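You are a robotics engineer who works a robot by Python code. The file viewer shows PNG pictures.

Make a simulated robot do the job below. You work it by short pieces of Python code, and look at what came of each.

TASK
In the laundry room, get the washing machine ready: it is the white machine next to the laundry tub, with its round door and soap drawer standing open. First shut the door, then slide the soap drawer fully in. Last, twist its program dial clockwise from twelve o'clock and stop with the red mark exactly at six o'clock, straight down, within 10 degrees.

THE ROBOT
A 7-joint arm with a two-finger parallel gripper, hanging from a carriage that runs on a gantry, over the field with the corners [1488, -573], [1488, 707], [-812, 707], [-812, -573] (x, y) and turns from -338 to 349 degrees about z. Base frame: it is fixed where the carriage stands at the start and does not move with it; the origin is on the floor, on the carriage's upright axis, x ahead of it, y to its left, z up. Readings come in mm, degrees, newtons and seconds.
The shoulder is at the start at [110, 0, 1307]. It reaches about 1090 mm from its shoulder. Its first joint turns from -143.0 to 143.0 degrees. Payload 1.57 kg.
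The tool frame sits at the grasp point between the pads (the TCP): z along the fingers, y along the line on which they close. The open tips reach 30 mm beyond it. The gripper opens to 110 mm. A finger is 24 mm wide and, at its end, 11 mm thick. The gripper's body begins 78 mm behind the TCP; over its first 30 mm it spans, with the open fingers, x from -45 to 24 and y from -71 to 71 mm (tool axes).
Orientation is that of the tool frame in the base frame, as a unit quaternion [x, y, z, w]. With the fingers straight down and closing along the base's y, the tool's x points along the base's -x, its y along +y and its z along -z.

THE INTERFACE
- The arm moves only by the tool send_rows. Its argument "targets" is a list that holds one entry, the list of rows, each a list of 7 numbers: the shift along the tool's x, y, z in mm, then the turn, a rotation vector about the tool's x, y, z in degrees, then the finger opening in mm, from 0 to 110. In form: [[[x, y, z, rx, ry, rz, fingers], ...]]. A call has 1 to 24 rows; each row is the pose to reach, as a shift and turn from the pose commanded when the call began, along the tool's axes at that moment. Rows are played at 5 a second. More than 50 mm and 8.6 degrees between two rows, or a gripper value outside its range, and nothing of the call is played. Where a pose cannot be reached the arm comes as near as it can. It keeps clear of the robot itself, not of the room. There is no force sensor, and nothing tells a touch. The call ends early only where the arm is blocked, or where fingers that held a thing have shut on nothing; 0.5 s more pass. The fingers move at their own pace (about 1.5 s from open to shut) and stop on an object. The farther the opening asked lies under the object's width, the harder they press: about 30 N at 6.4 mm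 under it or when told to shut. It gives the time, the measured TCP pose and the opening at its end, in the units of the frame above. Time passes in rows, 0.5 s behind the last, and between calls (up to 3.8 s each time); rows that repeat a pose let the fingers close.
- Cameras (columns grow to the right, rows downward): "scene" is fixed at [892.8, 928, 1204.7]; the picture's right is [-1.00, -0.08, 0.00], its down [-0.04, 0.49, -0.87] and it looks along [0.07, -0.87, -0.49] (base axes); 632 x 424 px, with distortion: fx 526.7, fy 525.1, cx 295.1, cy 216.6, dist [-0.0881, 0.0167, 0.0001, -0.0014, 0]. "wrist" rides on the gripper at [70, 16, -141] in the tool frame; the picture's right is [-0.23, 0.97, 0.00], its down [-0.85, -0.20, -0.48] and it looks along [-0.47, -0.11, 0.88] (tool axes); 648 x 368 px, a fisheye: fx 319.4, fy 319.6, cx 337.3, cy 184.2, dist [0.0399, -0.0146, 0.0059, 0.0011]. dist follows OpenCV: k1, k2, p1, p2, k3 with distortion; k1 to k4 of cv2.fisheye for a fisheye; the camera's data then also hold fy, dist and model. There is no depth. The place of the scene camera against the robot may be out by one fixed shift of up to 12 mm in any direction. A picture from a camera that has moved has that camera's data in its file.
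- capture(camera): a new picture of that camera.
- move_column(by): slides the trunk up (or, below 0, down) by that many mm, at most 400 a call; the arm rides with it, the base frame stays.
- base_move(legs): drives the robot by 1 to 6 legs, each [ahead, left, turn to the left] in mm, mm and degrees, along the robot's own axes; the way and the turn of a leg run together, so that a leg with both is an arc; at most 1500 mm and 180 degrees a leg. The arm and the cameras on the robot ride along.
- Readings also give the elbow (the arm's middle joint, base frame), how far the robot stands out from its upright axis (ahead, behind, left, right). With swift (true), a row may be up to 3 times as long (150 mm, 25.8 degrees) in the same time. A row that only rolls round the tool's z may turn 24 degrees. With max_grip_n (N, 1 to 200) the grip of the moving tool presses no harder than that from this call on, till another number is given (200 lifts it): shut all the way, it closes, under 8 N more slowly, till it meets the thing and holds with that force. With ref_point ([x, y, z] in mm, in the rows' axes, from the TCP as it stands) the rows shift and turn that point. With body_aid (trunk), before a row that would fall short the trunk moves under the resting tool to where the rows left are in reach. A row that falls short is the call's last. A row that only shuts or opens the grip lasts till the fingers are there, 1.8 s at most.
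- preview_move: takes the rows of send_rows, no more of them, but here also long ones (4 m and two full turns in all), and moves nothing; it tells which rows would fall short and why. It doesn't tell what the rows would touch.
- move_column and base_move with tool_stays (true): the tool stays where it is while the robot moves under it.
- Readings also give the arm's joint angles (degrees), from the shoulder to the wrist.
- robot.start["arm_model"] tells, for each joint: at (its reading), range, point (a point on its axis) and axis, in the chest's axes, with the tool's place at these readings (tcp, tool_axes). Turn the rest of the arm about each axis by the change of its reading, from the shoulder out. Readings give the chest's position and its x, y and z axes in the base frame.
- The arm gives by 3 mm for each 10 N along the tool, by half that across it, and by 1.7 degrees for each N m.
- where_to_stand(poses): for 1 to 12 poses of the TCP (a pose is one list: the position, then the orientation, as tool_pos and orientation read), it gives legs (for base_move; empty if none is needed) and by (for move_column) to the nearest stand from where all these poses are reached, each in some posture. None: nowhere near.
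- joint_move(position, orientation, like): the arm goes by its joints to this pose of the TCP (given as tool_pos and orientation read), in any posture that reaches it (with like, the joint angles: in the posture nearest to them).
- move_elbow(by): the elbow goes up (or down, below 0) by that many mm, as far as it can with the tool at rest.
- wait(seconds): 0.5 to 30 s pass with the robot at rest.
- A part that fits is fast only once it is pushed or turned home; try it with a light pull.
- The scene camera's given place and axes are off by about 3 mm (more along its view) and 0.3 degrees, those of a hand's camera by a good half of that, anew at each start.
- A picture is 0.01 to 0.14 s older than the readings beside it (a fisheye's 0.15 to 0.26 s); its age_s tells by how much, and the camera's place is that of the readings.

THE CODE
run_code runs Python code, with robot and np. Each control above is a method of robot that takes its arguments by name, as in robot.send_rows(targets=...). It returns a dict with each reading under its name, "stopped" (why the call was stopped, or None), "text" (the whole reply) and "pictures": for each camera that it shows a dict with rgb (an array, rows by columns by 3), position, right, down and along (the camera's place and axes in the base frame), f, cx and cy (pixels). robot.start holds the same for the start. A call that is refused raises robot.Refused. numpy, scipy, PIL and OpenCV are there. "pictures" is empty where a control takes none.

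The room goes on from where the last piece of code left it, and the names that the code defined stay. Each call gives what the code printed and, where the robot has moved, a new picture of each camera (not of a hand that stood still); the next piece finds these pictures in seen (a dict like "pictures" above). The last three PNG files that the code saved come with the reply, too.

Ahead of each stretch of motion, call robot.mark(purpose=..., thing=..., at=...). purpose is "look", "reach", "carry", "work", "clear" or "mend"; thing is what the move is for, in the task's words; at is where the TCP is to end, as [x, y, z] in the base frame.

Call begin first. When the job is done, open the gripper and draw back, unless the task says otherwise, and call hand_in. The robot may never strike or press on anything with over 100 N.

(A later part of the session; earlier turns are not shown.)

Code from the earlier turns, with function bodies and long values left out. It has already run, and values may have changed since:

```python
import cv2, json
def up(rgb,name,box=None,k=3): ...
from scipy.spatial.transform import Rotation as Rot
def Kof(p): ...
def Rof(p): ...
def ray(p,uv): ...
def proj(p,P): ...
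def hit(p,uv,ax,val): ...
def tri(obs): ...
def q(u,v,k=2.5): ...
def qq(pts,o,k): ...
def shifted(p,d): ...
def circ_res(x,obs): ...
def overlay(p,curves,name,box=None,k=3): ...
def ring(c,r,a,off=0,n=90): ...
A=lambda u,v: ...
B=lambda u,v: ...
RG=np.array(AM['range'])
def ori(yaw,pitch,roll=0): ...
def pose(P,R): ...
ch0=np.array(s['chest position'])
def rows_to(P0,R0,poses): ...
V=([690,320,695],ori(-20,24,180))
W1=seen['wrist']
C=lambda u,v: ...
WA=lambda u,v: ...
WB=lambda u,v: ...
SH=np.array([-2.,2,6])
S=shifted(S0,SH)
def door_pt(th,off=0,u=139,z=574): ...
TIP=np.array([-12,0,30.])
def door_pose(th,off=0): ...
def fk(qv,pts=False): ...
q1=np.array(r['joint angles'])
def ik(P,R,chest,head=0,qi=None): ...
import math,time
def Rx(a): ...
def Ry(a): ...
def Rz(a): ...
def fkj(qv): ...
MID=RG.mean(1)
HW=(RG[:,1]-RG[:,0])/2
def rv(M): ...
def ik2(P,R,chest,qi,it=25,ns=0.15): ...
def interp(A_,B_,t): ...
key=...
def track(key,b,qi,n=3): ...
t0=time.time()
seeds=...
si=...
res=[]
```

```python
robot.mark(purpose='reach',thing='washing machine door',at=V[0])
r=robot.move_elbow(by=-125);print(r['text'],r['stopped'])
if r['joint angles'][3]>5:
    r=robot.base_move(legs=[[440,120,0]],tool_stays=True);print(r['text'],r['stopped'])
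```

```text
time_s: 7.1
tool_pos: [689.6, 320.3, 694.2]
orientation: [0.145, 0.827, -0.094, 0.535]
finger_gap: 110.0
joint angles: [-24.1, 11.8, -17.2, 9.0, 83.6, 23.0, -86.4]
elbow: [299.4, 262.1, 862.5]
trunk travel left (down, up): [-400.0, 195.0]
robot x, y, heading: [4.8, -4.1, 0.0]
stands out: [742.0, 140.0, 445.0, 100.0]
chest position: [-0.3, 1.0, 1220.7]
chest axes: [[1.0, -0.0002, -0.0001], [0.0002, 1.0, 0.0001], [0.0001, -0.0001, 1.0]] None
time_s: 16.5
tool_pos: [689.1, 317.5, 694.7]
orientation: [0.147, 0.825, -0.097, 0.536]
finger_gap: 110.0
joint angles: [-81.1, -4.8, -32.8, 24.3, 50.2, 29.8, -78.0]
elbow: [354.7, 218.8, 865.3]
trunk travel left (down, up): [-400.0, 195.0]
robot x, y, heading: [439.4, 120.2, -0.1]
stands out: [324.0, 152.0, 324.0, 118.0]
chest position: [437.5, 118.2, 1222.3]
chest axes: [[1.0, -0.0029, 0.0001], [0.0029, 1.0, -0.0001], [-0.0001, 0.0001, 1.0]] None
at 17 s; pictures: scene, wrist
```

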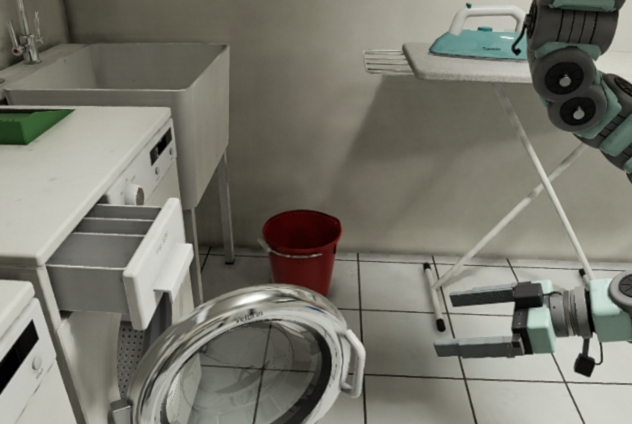

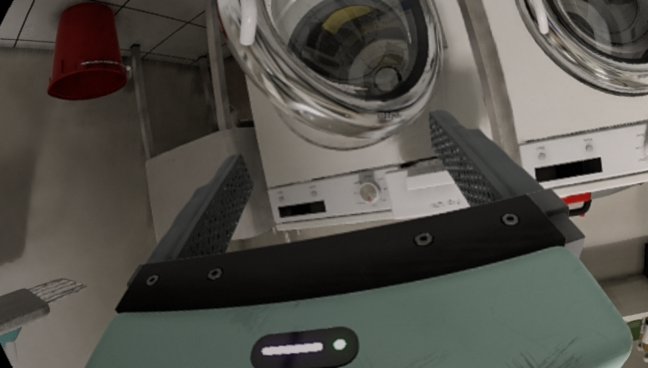

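```python
def meas(r): return np.array(r['tool_pos'],float),Rot.from_quat(r['orientation']).as_matrix()
CMD=meas(r)
def go(poses,**kw):
    global CMD,r
    r=robot.send_rows(targets=[rows_to(*CMD,poses)],**kw)
    tgt=(np.array(poses[-1][0],float),poses[-1][1]);m=meas(r)
    CMD=tgt if not r['stopped'] else m
    print('t',r['time_s'],'stopped',r['stopped'],'pos',m[0],'err',m[0]-tgt[0],'rot err',np.degrees(rv(m[1]@tgt[1].T)),'gap',r['finger_gap'],'q',r['joint angles'])
    return r
def prev(poses): print(robot.preview_move(targets=[rows_to(*CMD,poses)])['text'])
def ease(n): 
    t=np.arange(1,n+1)/n;return 0.3*t+0.7*(3*t*t-2*t**3)
def bez(A_,ctrl,B_,n,g):
    pts=[np.array(A_[0],float)]+[np.array(c,float) for c in ctrl]+[np.array(B_[0],float)];out=[]
    for t in ease(n):
        p=pts
        while len(p)>1: p=[a*(1-t)+b*t for a,b in zip(p,p[1:])]
        out.append((p[0],interp(A_,B_,t)[1],g))
    return out
prev([(k[0],k[1],0) for k in key])
pre=door_pose(60,35)
ps=bez(CMD,[door_pose(60,110)[0]+[0,0,20]],pre,10,0)
robot.mark(purpose='reach',thing='washing machine door',at=[float(v) for v in pre[0]])
go(ps);
```

```text
every row is in reach
t 18.9 stopped None pos [863.5 234.5 573.8] err [0.3 0.8 0.8] rot err [0.  0.1 0.1] gap 0.3 q [-44.8, -1.6, -14.4, 17.4, 78.3, 28.4, -68.0]
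at 19 s; pictures: scene, wrist
```

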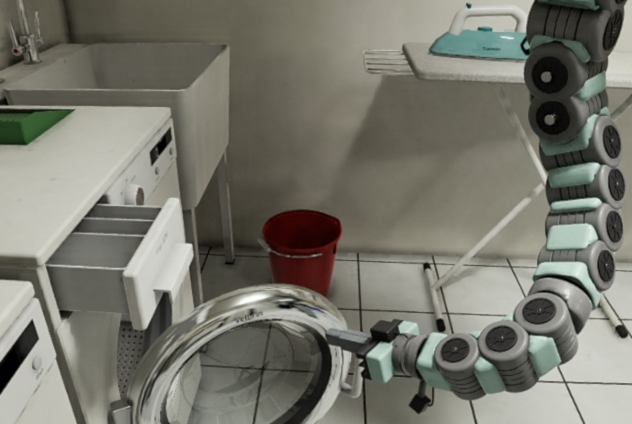

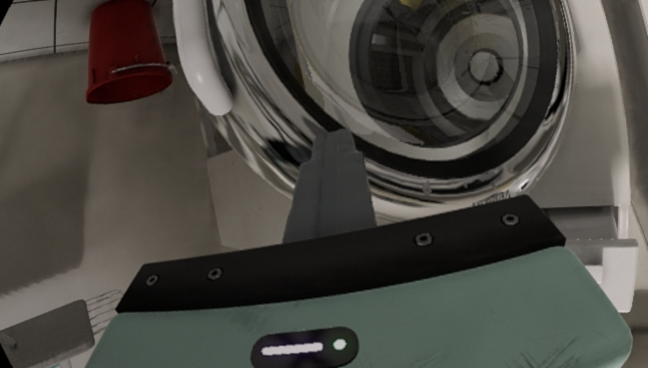

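```python
W2=seen['wrist'];S2=shifted(seen['scene'],SH)
def bright(p,g=1.8):
    p=dict(p);p['rgb']=np.clip(np.asarray(p['rgb']).astype(float)*g,0,255);return p
c=door_pt(60,0,0,435)
cv=[ring(c,173,60,0,150),ring(c,226,60,-12,150),np.array([door_pt(60,o) for o in (0,1,2,35)]),ring(c,226,60,-35,150)]
overlay(bright(W2),cv,'a.png',(150,0,648,330),3.2)
overlay(S2,cv,'b.png',(250,270,450,424),6)
```

```text
at 19 s; pictures: a.png, b.png
```

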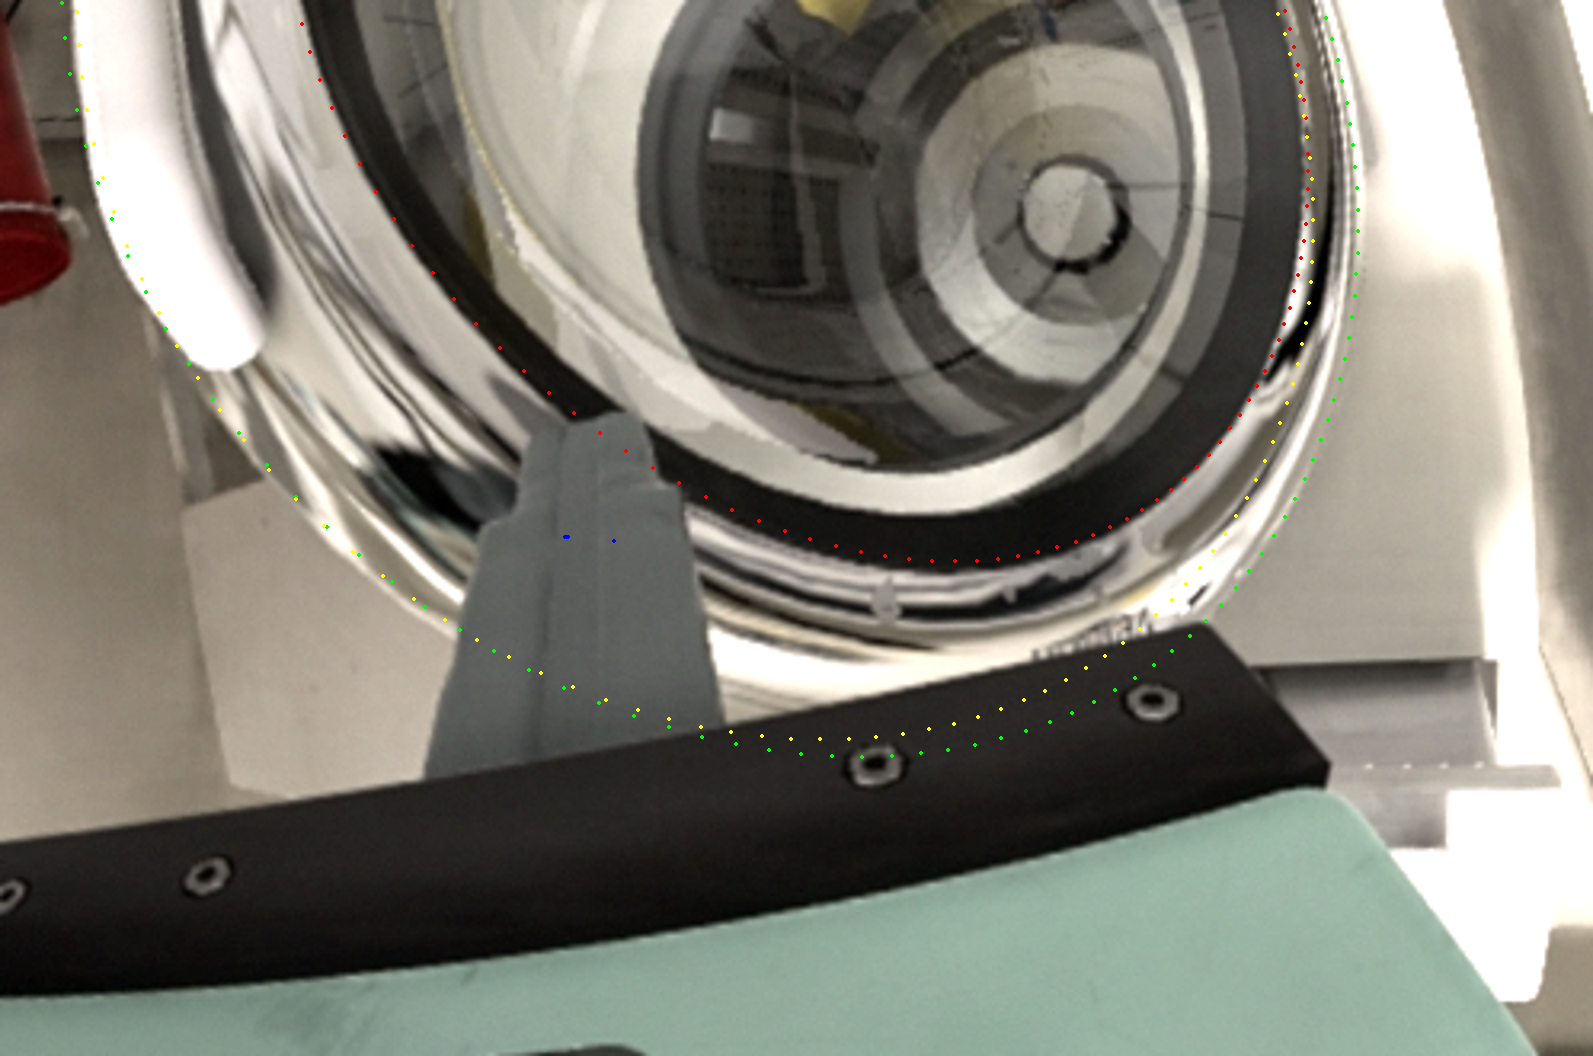

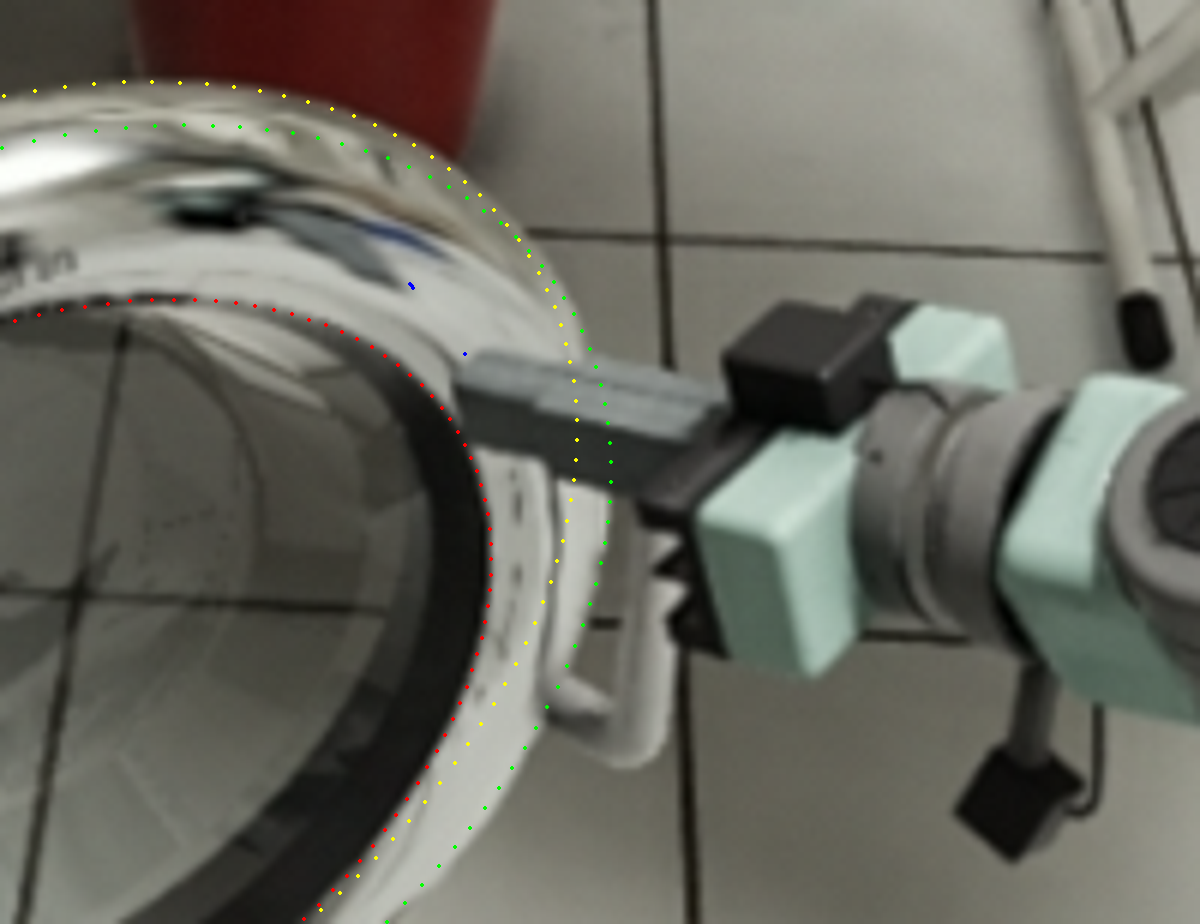

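```python
ps=[(*door_pose(60,o),0) for o in (20,8,0)]
ths=60-56*(0.55*np.arange(1,22)/21+0.45*(3*(np.arange(1,22)/21)**2-2*(np.arange(1,22)/21)**3))
ps+=[(*door_pose(t),0) for t in ths]
prev(ps)
robot.mark(purpose='work',thing='washing machine door',at=[float(v) for v in door_pose(0)[0]])
go(ps);
```

```text
every row is in reach
t 24.3 stopped None pos [1155.3  -13.   572.2] err [ 0.1  2.1 -0.8] rot err [ 0.2 -0.2  0.4] gap 0.3 q [-52.1, -1.9, 23.8, 7.9, 71.4, 6.2, -1.0]
at 24 s; pictures: scene, wrist
```

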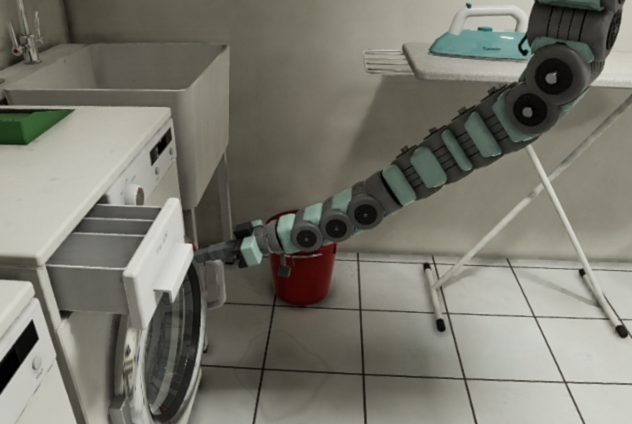

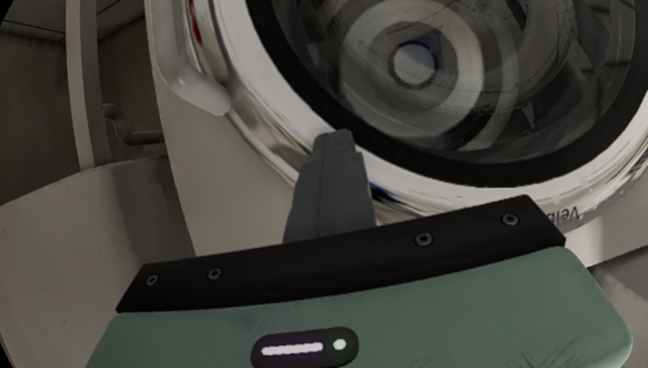

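```python
W3=seen['wrist'];S3=shifted(seen['scene'],SH)
def dcv(th):
    c=door_pt(th,0,0,435);return [ring(c,173,th,0,150),ring(c,226,th,-12,150)]
cv=dcv(4)+[dcv(0)[0]]
overlay(bright(W3,1.6),cv,'a.png',(130,0,648,300),3)
overlay(bright(S3,1.4),cv,'b.png',(90,220,290,424),6)
```

```text
at 24 s; pictures: a.png, b.png
```

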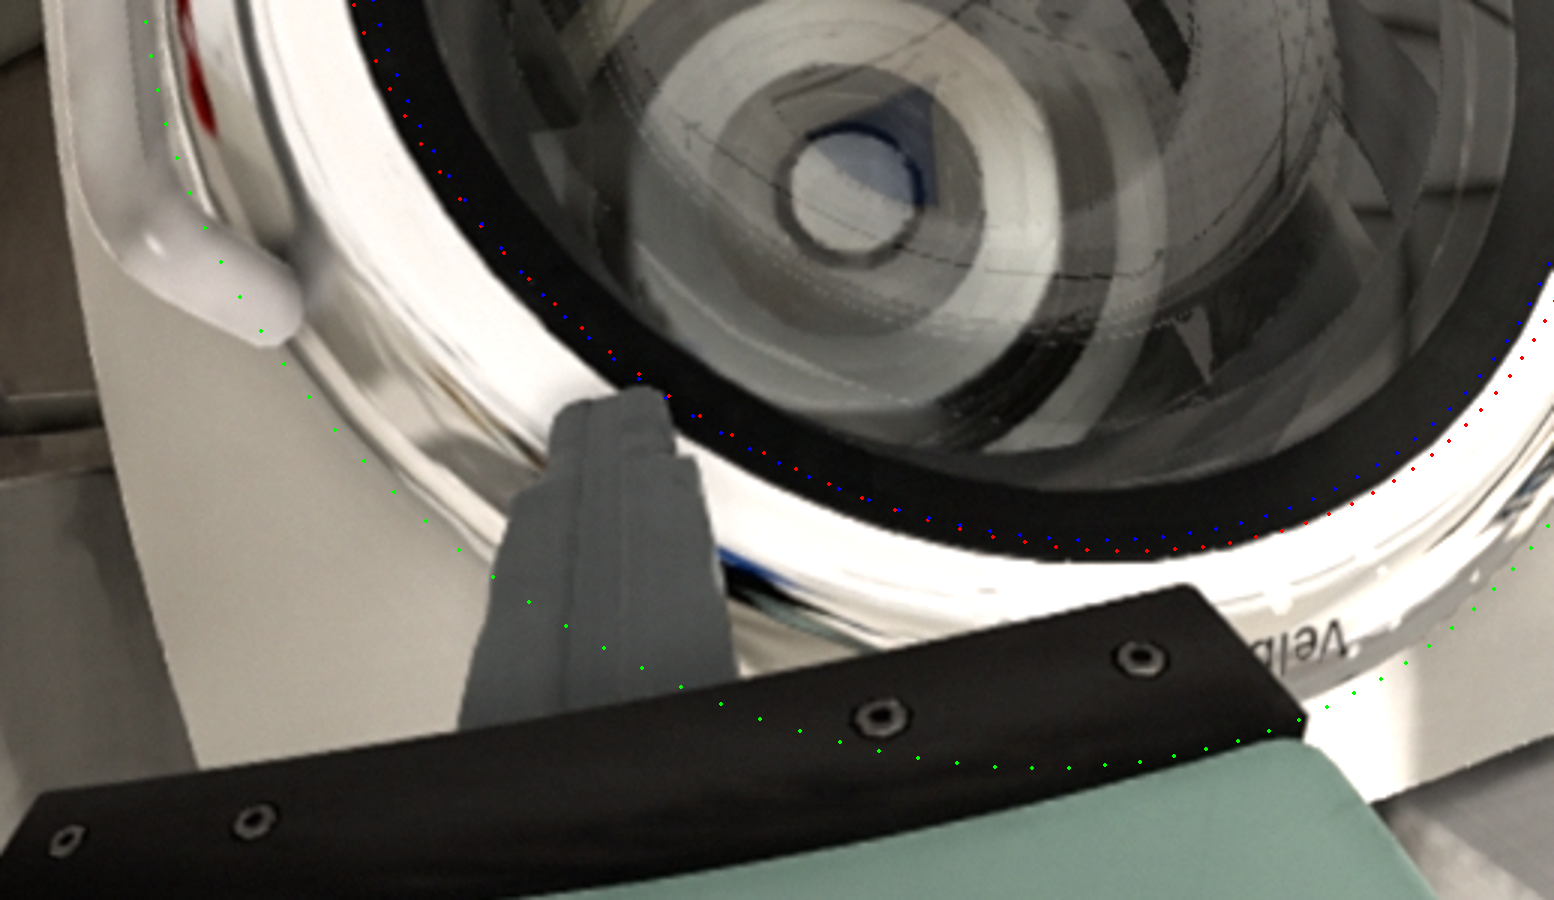

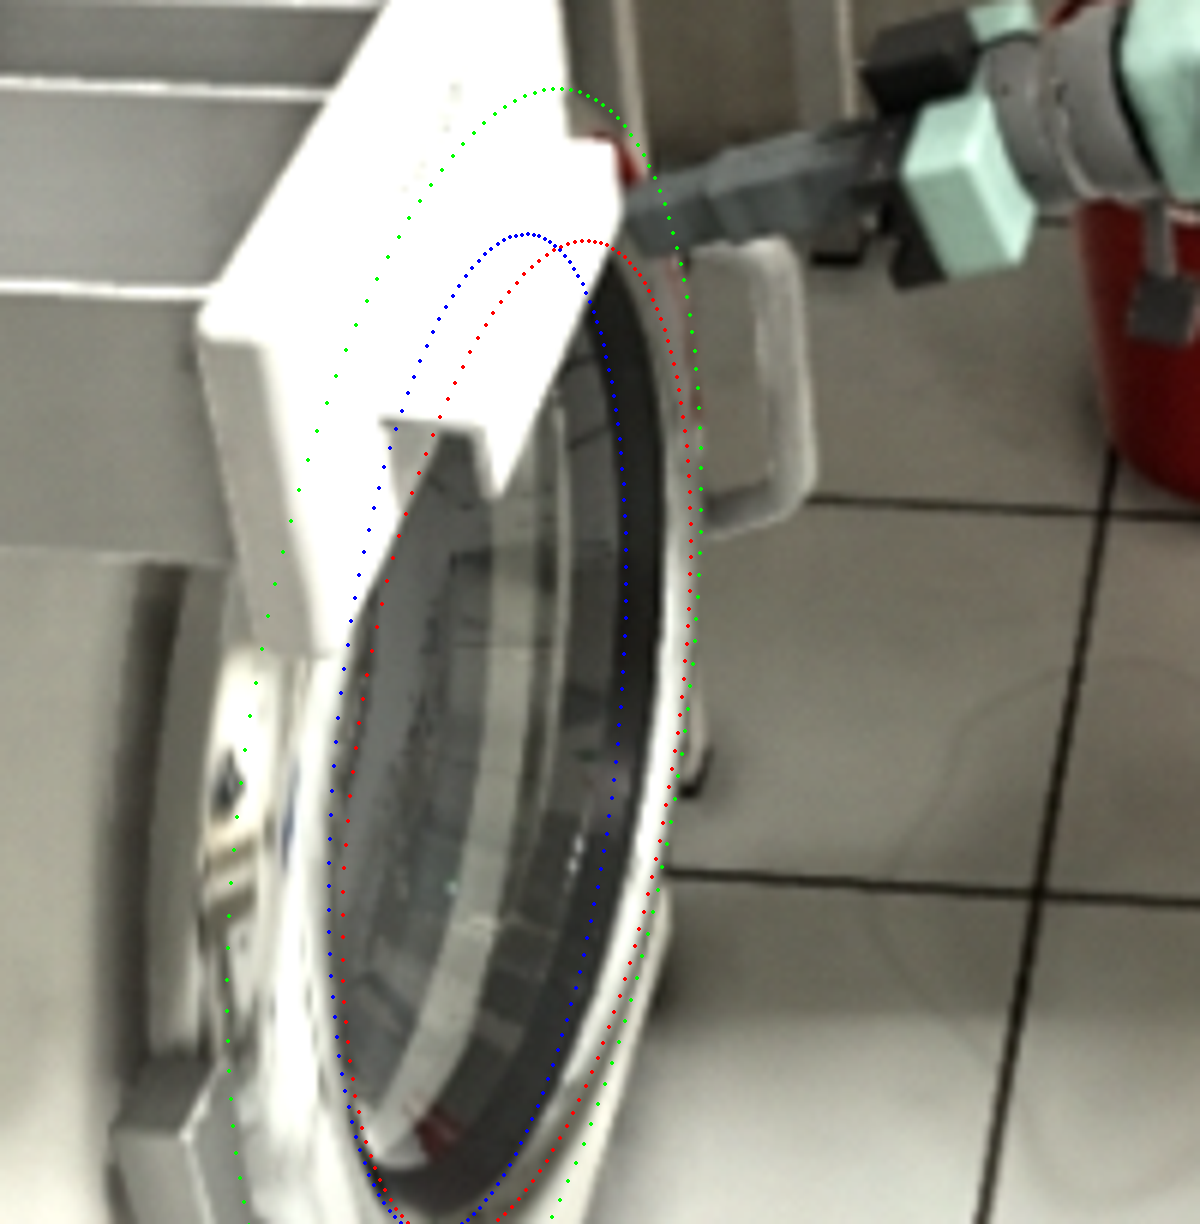

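```python
A_=CMD;B_=door_pose(0,-2)
ps=[(*interp(A_,B_,t),0) for t in (0.2,0.4,0.6,0.75,0.9,1)]
prev(ps+[(*door_pose(0,-20),0)])
robot.mark(purpose='work',thing='washing machine door',at=[float(v) for v in B_[0]])
go(ps)
W4=robot.capture(camera='wrist')['pictures']['wrist'];S4=shifted(robot.capture(camera='scene')['pictures']['scene'],SH)
overlay(bright(W4,1.4),dcv(0),'a.png',(130,0,648,300),3)
overlay(bright(S4,1.3),dcv(0),'b.png',(90,220,290,424),6)
```

```text
every row is in reach
t 26.0 stopped None pos [1179.1  -16.7  570.6] err [-3.6  2.3 -2.4] rot err [ 0.3 -0.   0.2] gap 0.3 q [-87.3, -4.2, 23.7, -0.5, 68.6, 8.5, 31.4]
at 26 s; pictures: scene, wrist, a.png, b.png
```

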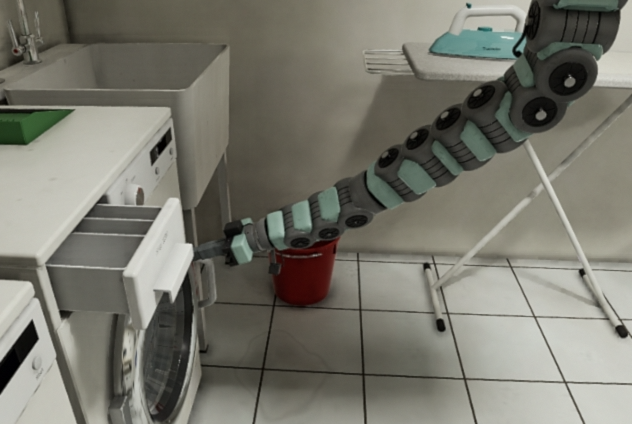

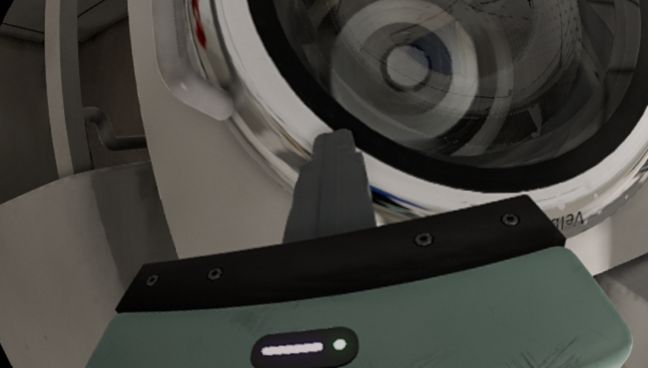

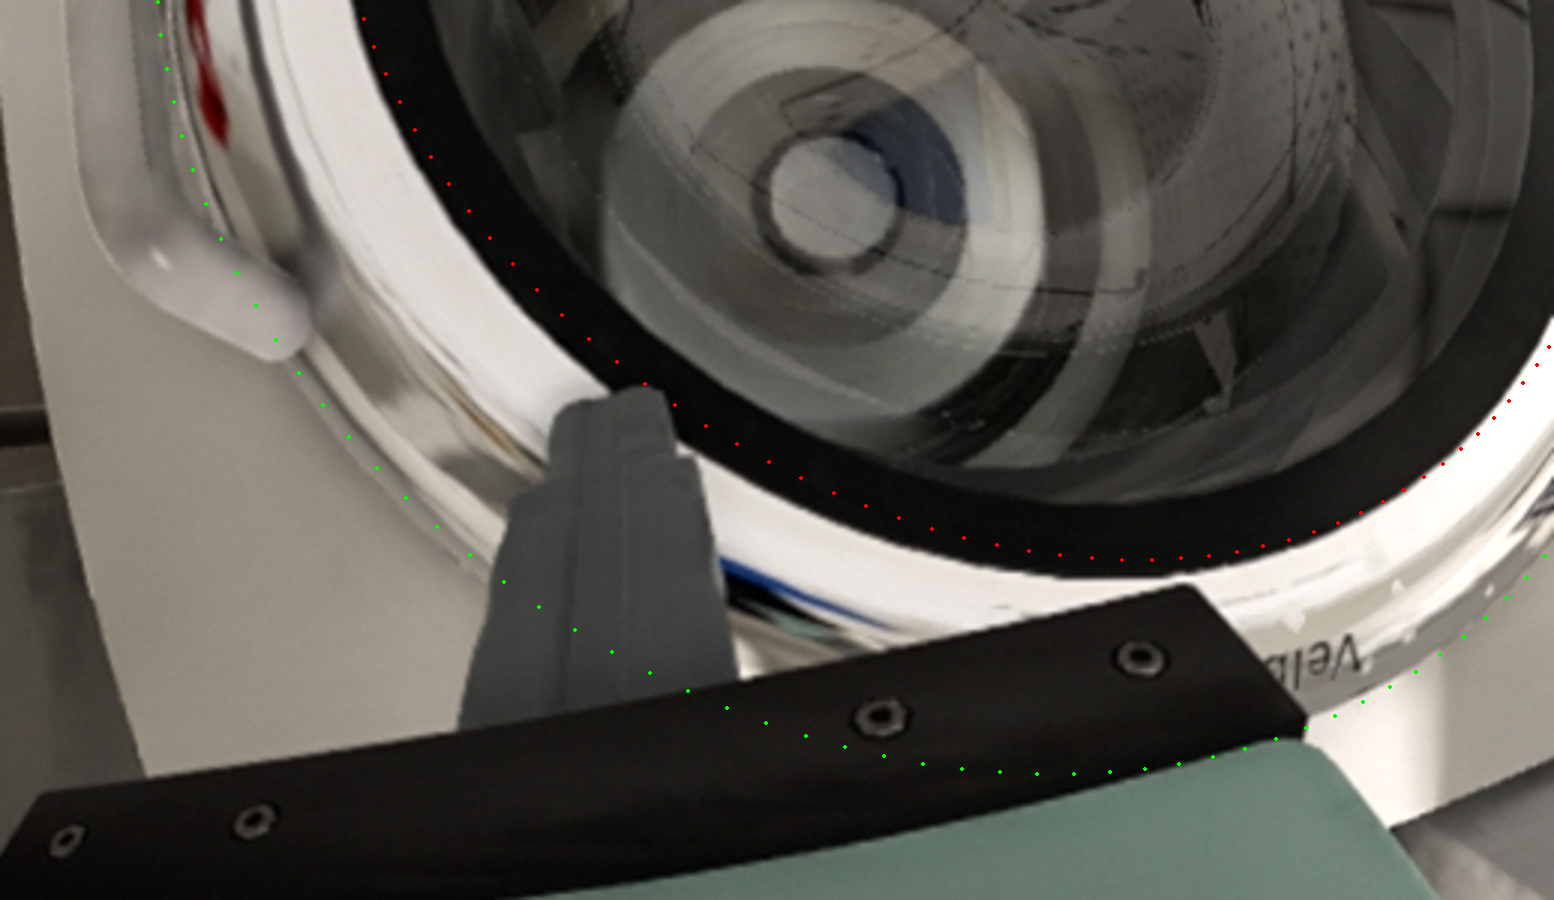

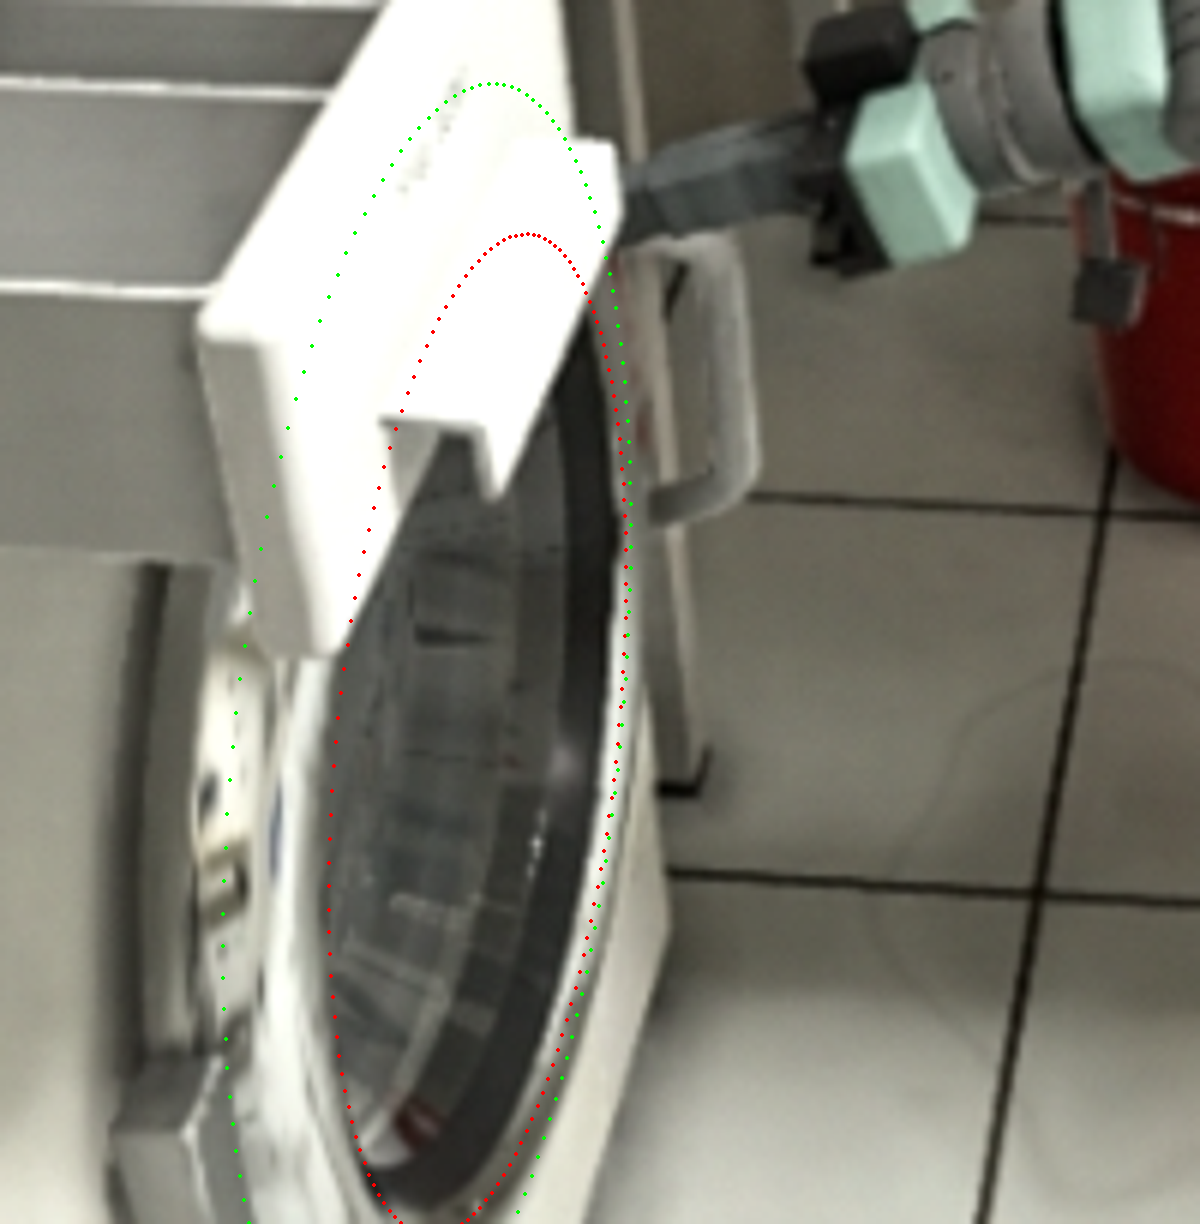

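```python
print(r['text'])
qn=np.array(r['joint angles']);chn=np.array(r['chest position'])
print(np.array(r['chest axes']).T@fk(qn)[0]+chn)
for off in (-2,-6,-10,-15,-20):
    for sd in (qn,[15,12,0,5,0,4,0]):
        print(off,ik(*door_pose(0,off),chn,-0.15,np.array(sd,float)))
```

```text
time_s: 26.0
tool_pos: [1179.1, -16.7, 570.6]
orientation: [0.0, 0.819, 0.003, 0.574]
finger_gap: 0.3
joint angles: [-87.3, -4.2, 23.7, -0.5, 68.6, 8.5, 31.4]
elbow: [763.2, 25.1, 801.7]
joints allow a turn about the tool's z of: [180.0, -230.0]
trunk travel left (down, up): [-400.0, 195.0]
robot x, y, heading: [439.2, 120.2, -0.1]
stands out: [774.0, 141.0, 100.0, 195.0]
chest position: [435.3, 118.7, 1221.8]
chest axes: [[1.0, -0.003, -0.0017], [0.003, 1.0, 0.0001], [0.0017, -0.0001, 1.0]]
[1177.9  -15.6  572.5]
-2 (array([-93.9,  -5.1,  22.7,  -1.3,  74.3,   8.4,  32.2]), np.float64(0.012498627542138943))
-2 (array([-15. ,   5.7,  15. ,   8. , -16. ,   6.4,  43.7]), np.float64(0.027486965316173315))
-6 (array([-98.9,  -5.9,  21.9,  -1.7,  79.3,   8.3,  32.2]), np.float64(0.020284783504468277))
-6 (array([-14.2,   6.1,  14.7,   7.7, -17.5,   6.6,  44. ]), np.float64(0.027664336951364114))
-10 (array([-103.3,   -6.6,   21. ,   -2. ,   84. ,    8.3,   32. ]), np.float64(0.026472480740313404))
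-10 (array([-13.4,   6.6,  14.3,   7.3, -19. ,   6.8,  44.2]), np.float64(0.027780057236081353))
-15 (array([-108.4,   -7.4,   19.8,   -2.3,   89.6,    8.2,   31.5]), np.float64(0.03312933393598461))
-15 (array([-12.2,   7.1,  13.8,   6.9, -20.9,   7.1,  44.2]), np.float64(0.0278379148859889))
-20 (array([-113. ,   -8.1,   18.6,   -2.5,   95. ,    8.1,   30.8]), np.float64(0.03925586146374575))
-20 (array([-10.9,   7.7,  13.2,   6.5, -22.6,   7.3,  44. ]), np.float64(0.027795672960219623))
at 26 s; pictures: none, as the robot has not moved
```

```python
A_=CMD;B_=door_pose(0,-12)
robot.mark(purpose='work',thing='washing machine door',at=[float(v) for v in B_[0]])
go([(*interp(A_,B_,t),0) for t in (0.3,0.6,0.85,1)]);print(r['chest position'],r['chest axes'])
W5=robot.capture(camera='wrist')['pictures']['wrist'];S5=shifted(robot.capture(camera='scene')['pictures']['scene'],SH)
overlay(bright(W5,1.4),dcv(0),'a.png',(130,0,648,300),3)
overlay(bright(S5,1.3),dcv(0),'b.png',(90,220,290,424),6)
```

```text
t 27.2 stopped stopped in row 4: the arm was blocked; the commanded pose is now the measured one pos [1178.7  -16.5  569.8] err [-14.    2.5  -3.2] rot err [ 0.1 -0.7  0.1] gap 0.6 q [-93.2, -4.6, 22.5, -1.8, 71.5, 9.1, 33.7]
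[435.4, 119.1, 1221.6] [[1.0, -0.0026, -0.0019], [0.0026, 1.0, 0.0005], [0.0019, -0.0005, 1.0]]
at 27 s; pictures: scene, wrist, a.png, b.png
```

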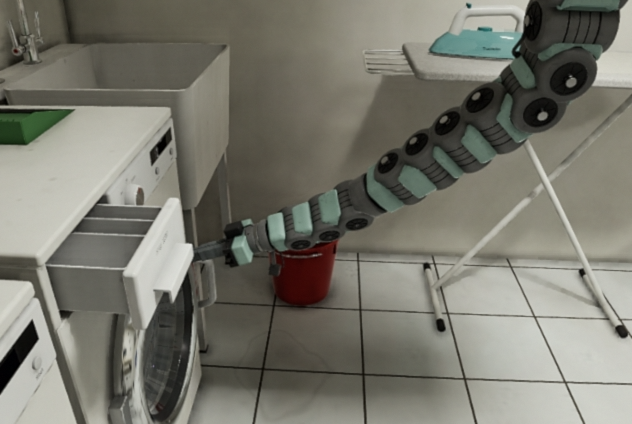

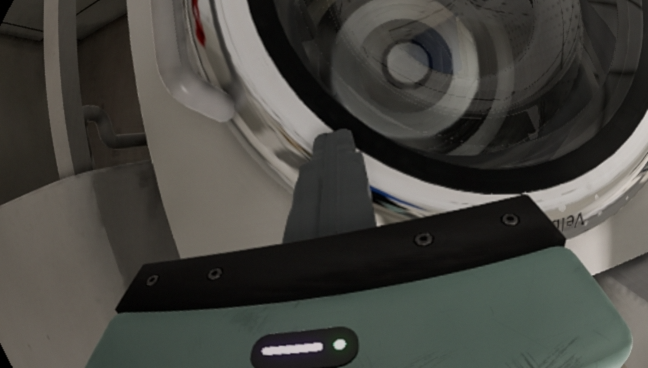

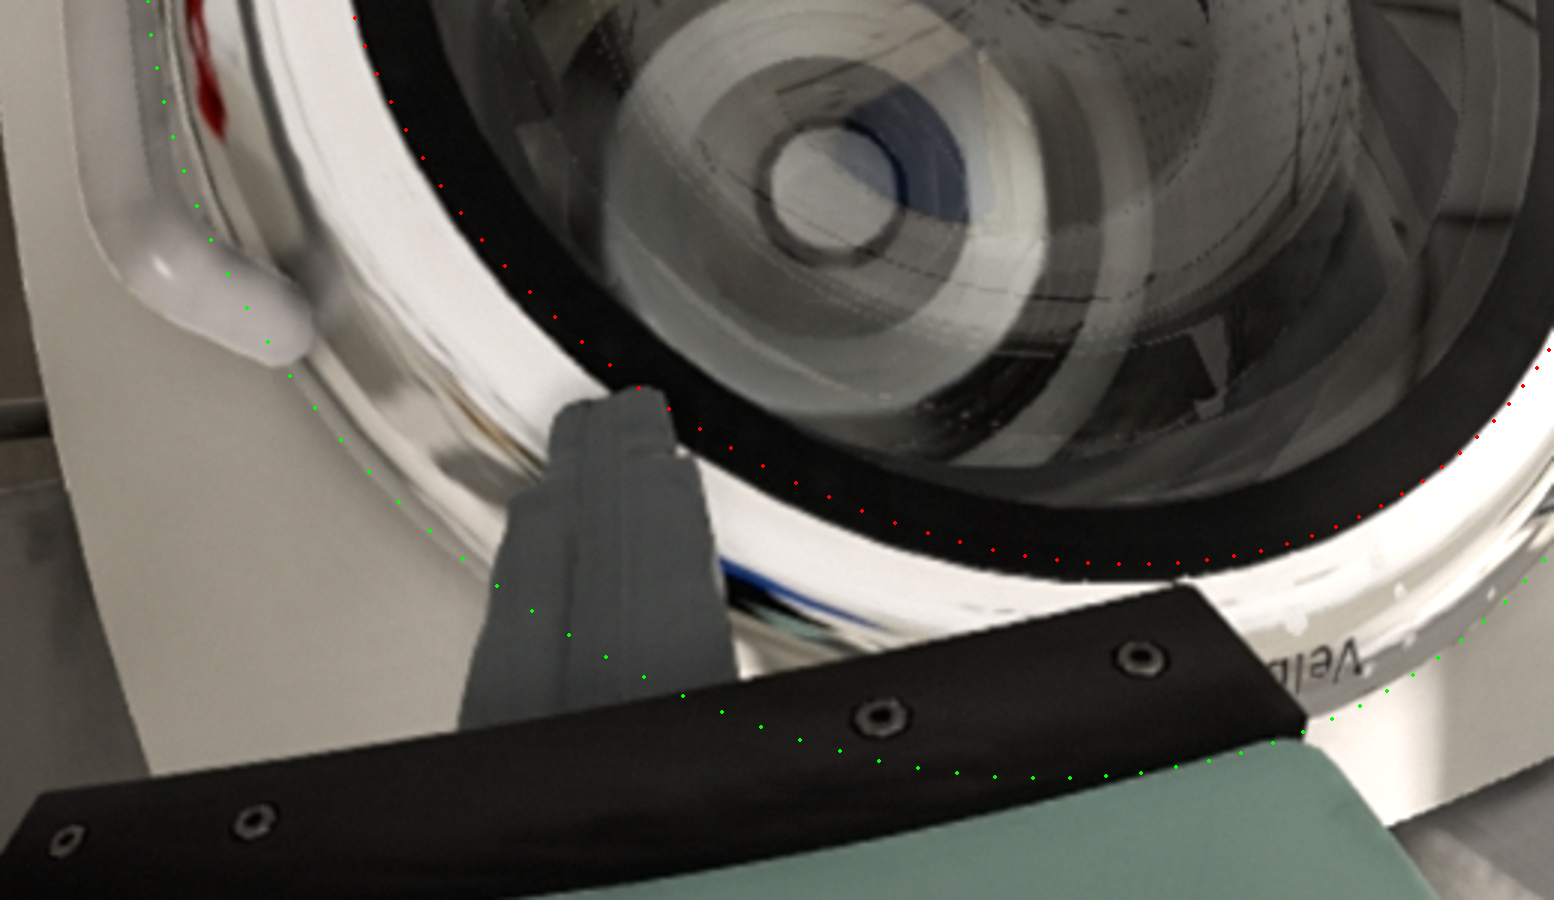

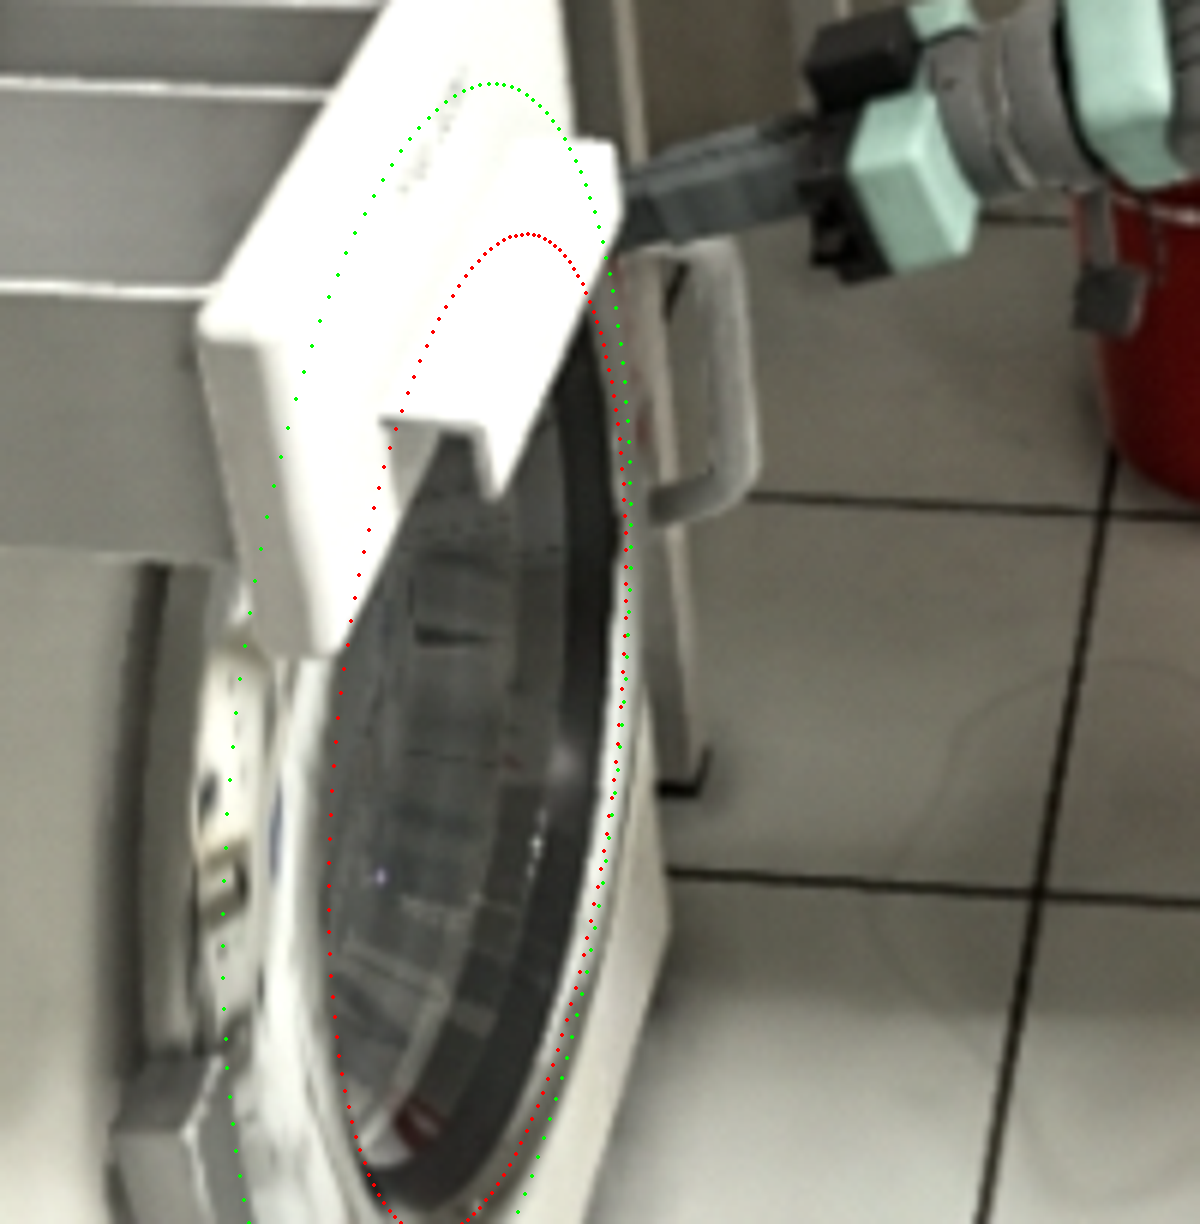

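```python
for n,a,b in [('lip far top',B(860,772),WB(1068,362)),('plate far top',B(795,545),WB(965,570)),('dial',B(600,533),WB(787,385))]:
    print(n,tri([(S,a),(W1,b)]))
for x in (1135,1140): print([hit(S,B(*uv),0,x) for uv in [(572,922),(628,1195),(795,545),(668,1000),(785,767)]])
print(hit(S,B(755,1003),2,764),[hit(S,B(*uv),1,402) for uv in [(517,920),(572,922)]])
Rd=ori(0,12,180)
def drawer_pose(x): return np.array([x,305,801.])-Rd@TIP,Rd
pre=drawer_pose(1090)
ps=bez(CMD,[CMD[0]+[-130,0,30],pre[0]+[-90,-40,0]],pre,16,0)
print(np.array([p[0] for p in ps]))
rest=[(*drawer_pose(1270),0),(*drawer_pose(1180),0),([1150,120,775],ori(0,0,90),80),([1225,120,775],ori(0,0,90),80),([1225,120,775],ori(0,0,180),80),([1225,120,775],ori(0,0,270),80),([1100,120,775],ori(0,0,270),80)]
prev(ps+rest)
x=np.array(r['joint angles']);chn=np.array(r['chest position'])
last=CMD
for p in ps+rest:
    for t in np.arange(1,7)/6: x,e,sv=ik2(*interp(last,p,t),chn,x,6,0.02)
    last=p;print(x,round(e,1),round(sv))
```

```text
lip far top (array([1106.8,  248. ,  763.9]), [0.5, 0.5])
plate far top (array([1134. ,  201.5,  820.2]), [0.3, 0.3])
dial (array([1234.6,  119.1,  775.3]), [2.4, 2.4])
[array([1135. ,  409.6,  821. ]), array([1135. ,  407.7,  728.1]), array([1135. ,  198.9,  818.5]), array([1135. ,  358.6,  757.2]), array([1135. ,  235.9,  757.2])]
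[array([1140. ,  398.9,  813. ]), array([1140. ,  397. ,  718.3]), array([1140. ,  183.9,  810.5]), array([1140. ,  346.9,  747.9]), array([1140. ,  221.7,  747.9])]
[1106.8  366.4  764. ] [array([1153.3,  402. ,  815. ]), array([1138.6,  402. ,  815.3])]
[[1168.4  -15.9  572.5]
 [1153.1  -12.8  578. ]
 [1133.9   -5.1  587.3]
 [1112.6    8.9  601. ]
 [1090.6   30.1  619.4]
 [1069.5   58.2  641.8]
 [1050.9   92.   667.2]
 [1035.9  129.2  693.9]
 [1025.7  167.4  719.9]
 [1020.5  203.6  743.5]
 [1020.5  235.5  763.1]
 [1025.   261.5  777.8]
 [1032.8  280.8  787.6]
 [1042.2  293.7  792.9]
 [1051.3  301.3  795.1]
 [1058.2  305.   795.5]]
every row is in reach
[-68.5  -1.4  24.5   1.7  52.4   8.7  28.8] 0.0 23
[-50.9  -1.7  23.8   7.4  58.    6.8  10.6] 0.0 53
[-36.4  -1.9  22.1  11.9  63.4   5.1  -6.1] 0.0 55
[-21.2  -2.1  18.6  16.2  70.    3.  -26.4] 0.0 41
[  0.8  -2.1   9.4  20.4  67.3  -1.6 -49. ] 0.0 28
[  7.9  -3.8   3.8  23.5  44.6  -4.  -38.6] 0.0 61
[  7.9  -5.6  -0.5  26.1  28.7  -5.4 -31. ] 0.0 80
[  3.5  -7.   -5.3  28.3  13.4  -6.3 -24.1] 0.0 88
[ -4.3  -7.7 -10.4  29.8  -2.9  -6.8 -16.7] 0.0 88
[-13.1  -7.6 -15.2  30.7 -19.8  -6.9  -8.4] 0.0 86
[-20.4  -6.9 -18.6  31.1 -35.5  -7.1   0.8] 0.0 83
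[-25.   -5.9 -20.1  31.  -48.   -7.5   9.8] 0.0 81
[-27.4  -4.9 -20.   30.6 -56.1  -8.1  17. ] 0.0 81
[-28.2  -4.  -19.3  30.  -60.3  -8.6  21.8] 0.0 84
[-28.1  -3.4 -18.4  29.5 -62.1  -9.   25. ] 0.0 86
[-27.9  -2.9 -17.5  29.1 -62.8  -9.3  27.1] 0.0 88
[ -6.8   6.1 -14.3  19.4 -60.6  -7.7  33.8] 0.0 74
[-16.3   1.3 -15.1  25.  -55.5  -9.   24.5] 0.0 87
[ -1.9  -1.    1.3  23.8 -37.9  -1.1 -49.5] 0.0 59
[  1.6   3.6  -1.1  19.5 -41.1   0.6 -51.2] 0.0 44
[ 0.   3.6 -0.1 19.5  1.1  0.4 -1.3] 0.0 69
[-1.6  3.6  1.  19.5 43.5  0.6 48.5] 0.0 42
[ 2.2 -3.9 -1.9 26.2 41.1 -1.5 45.2] 0.0 61
at 27 s; pictures: scene, wrist
```

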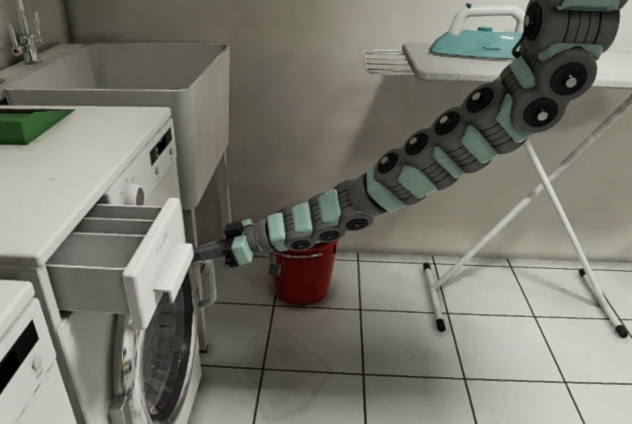

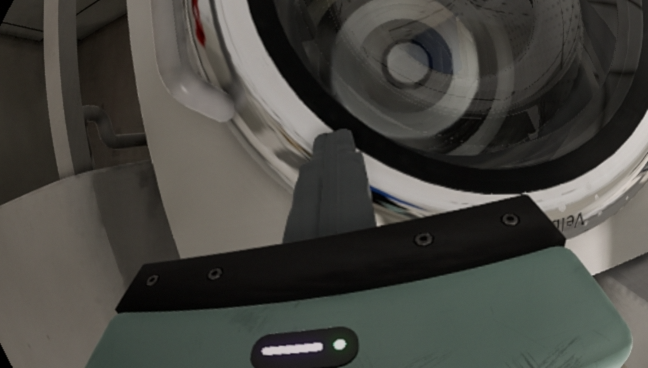

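```python
robot.mark(purpose='reach',thing='soap drawer',at=[float(v) for v in pre[0]])
go(ps)
W6=robot.capture(camera='wrist')['pictures']['wrist'];S6=shifted(robot.capture(camera='scene')['pictures']['scene'],SH)
def rect(x,y0,y1,z0,z1,n=15):
    t=np.linspace(0,1,n);return np.array([[x,y0+(y1-y0)*k,z] for k in t for z in (z0,z1)]+[[x,y,z0+(z1-z0)*k] for k in t for y in (y0,y1)])
cv=[rect(1135,200,409,728,820),rect(1107,248,366,745,764)]+dcv(0)
overlay(bright(W6,1.1),cv,'a.png',None,2.4)
overlay(bright(S6,1.1),cv,'b.png',(30,90,330,424),4)
```

```text
t 31.4 stopped None pos [1063.9  304.1  798.1] err [ 5.7 -0.9  2.6] rot err [-0.  -0.1 -0.2] gap 0.0 q [-50.6, -3.7, 16.4, 30.2, 141.4, 23.9, -110.3]
at 31 s; pictures: scene, wrist, a.png, b.png
```

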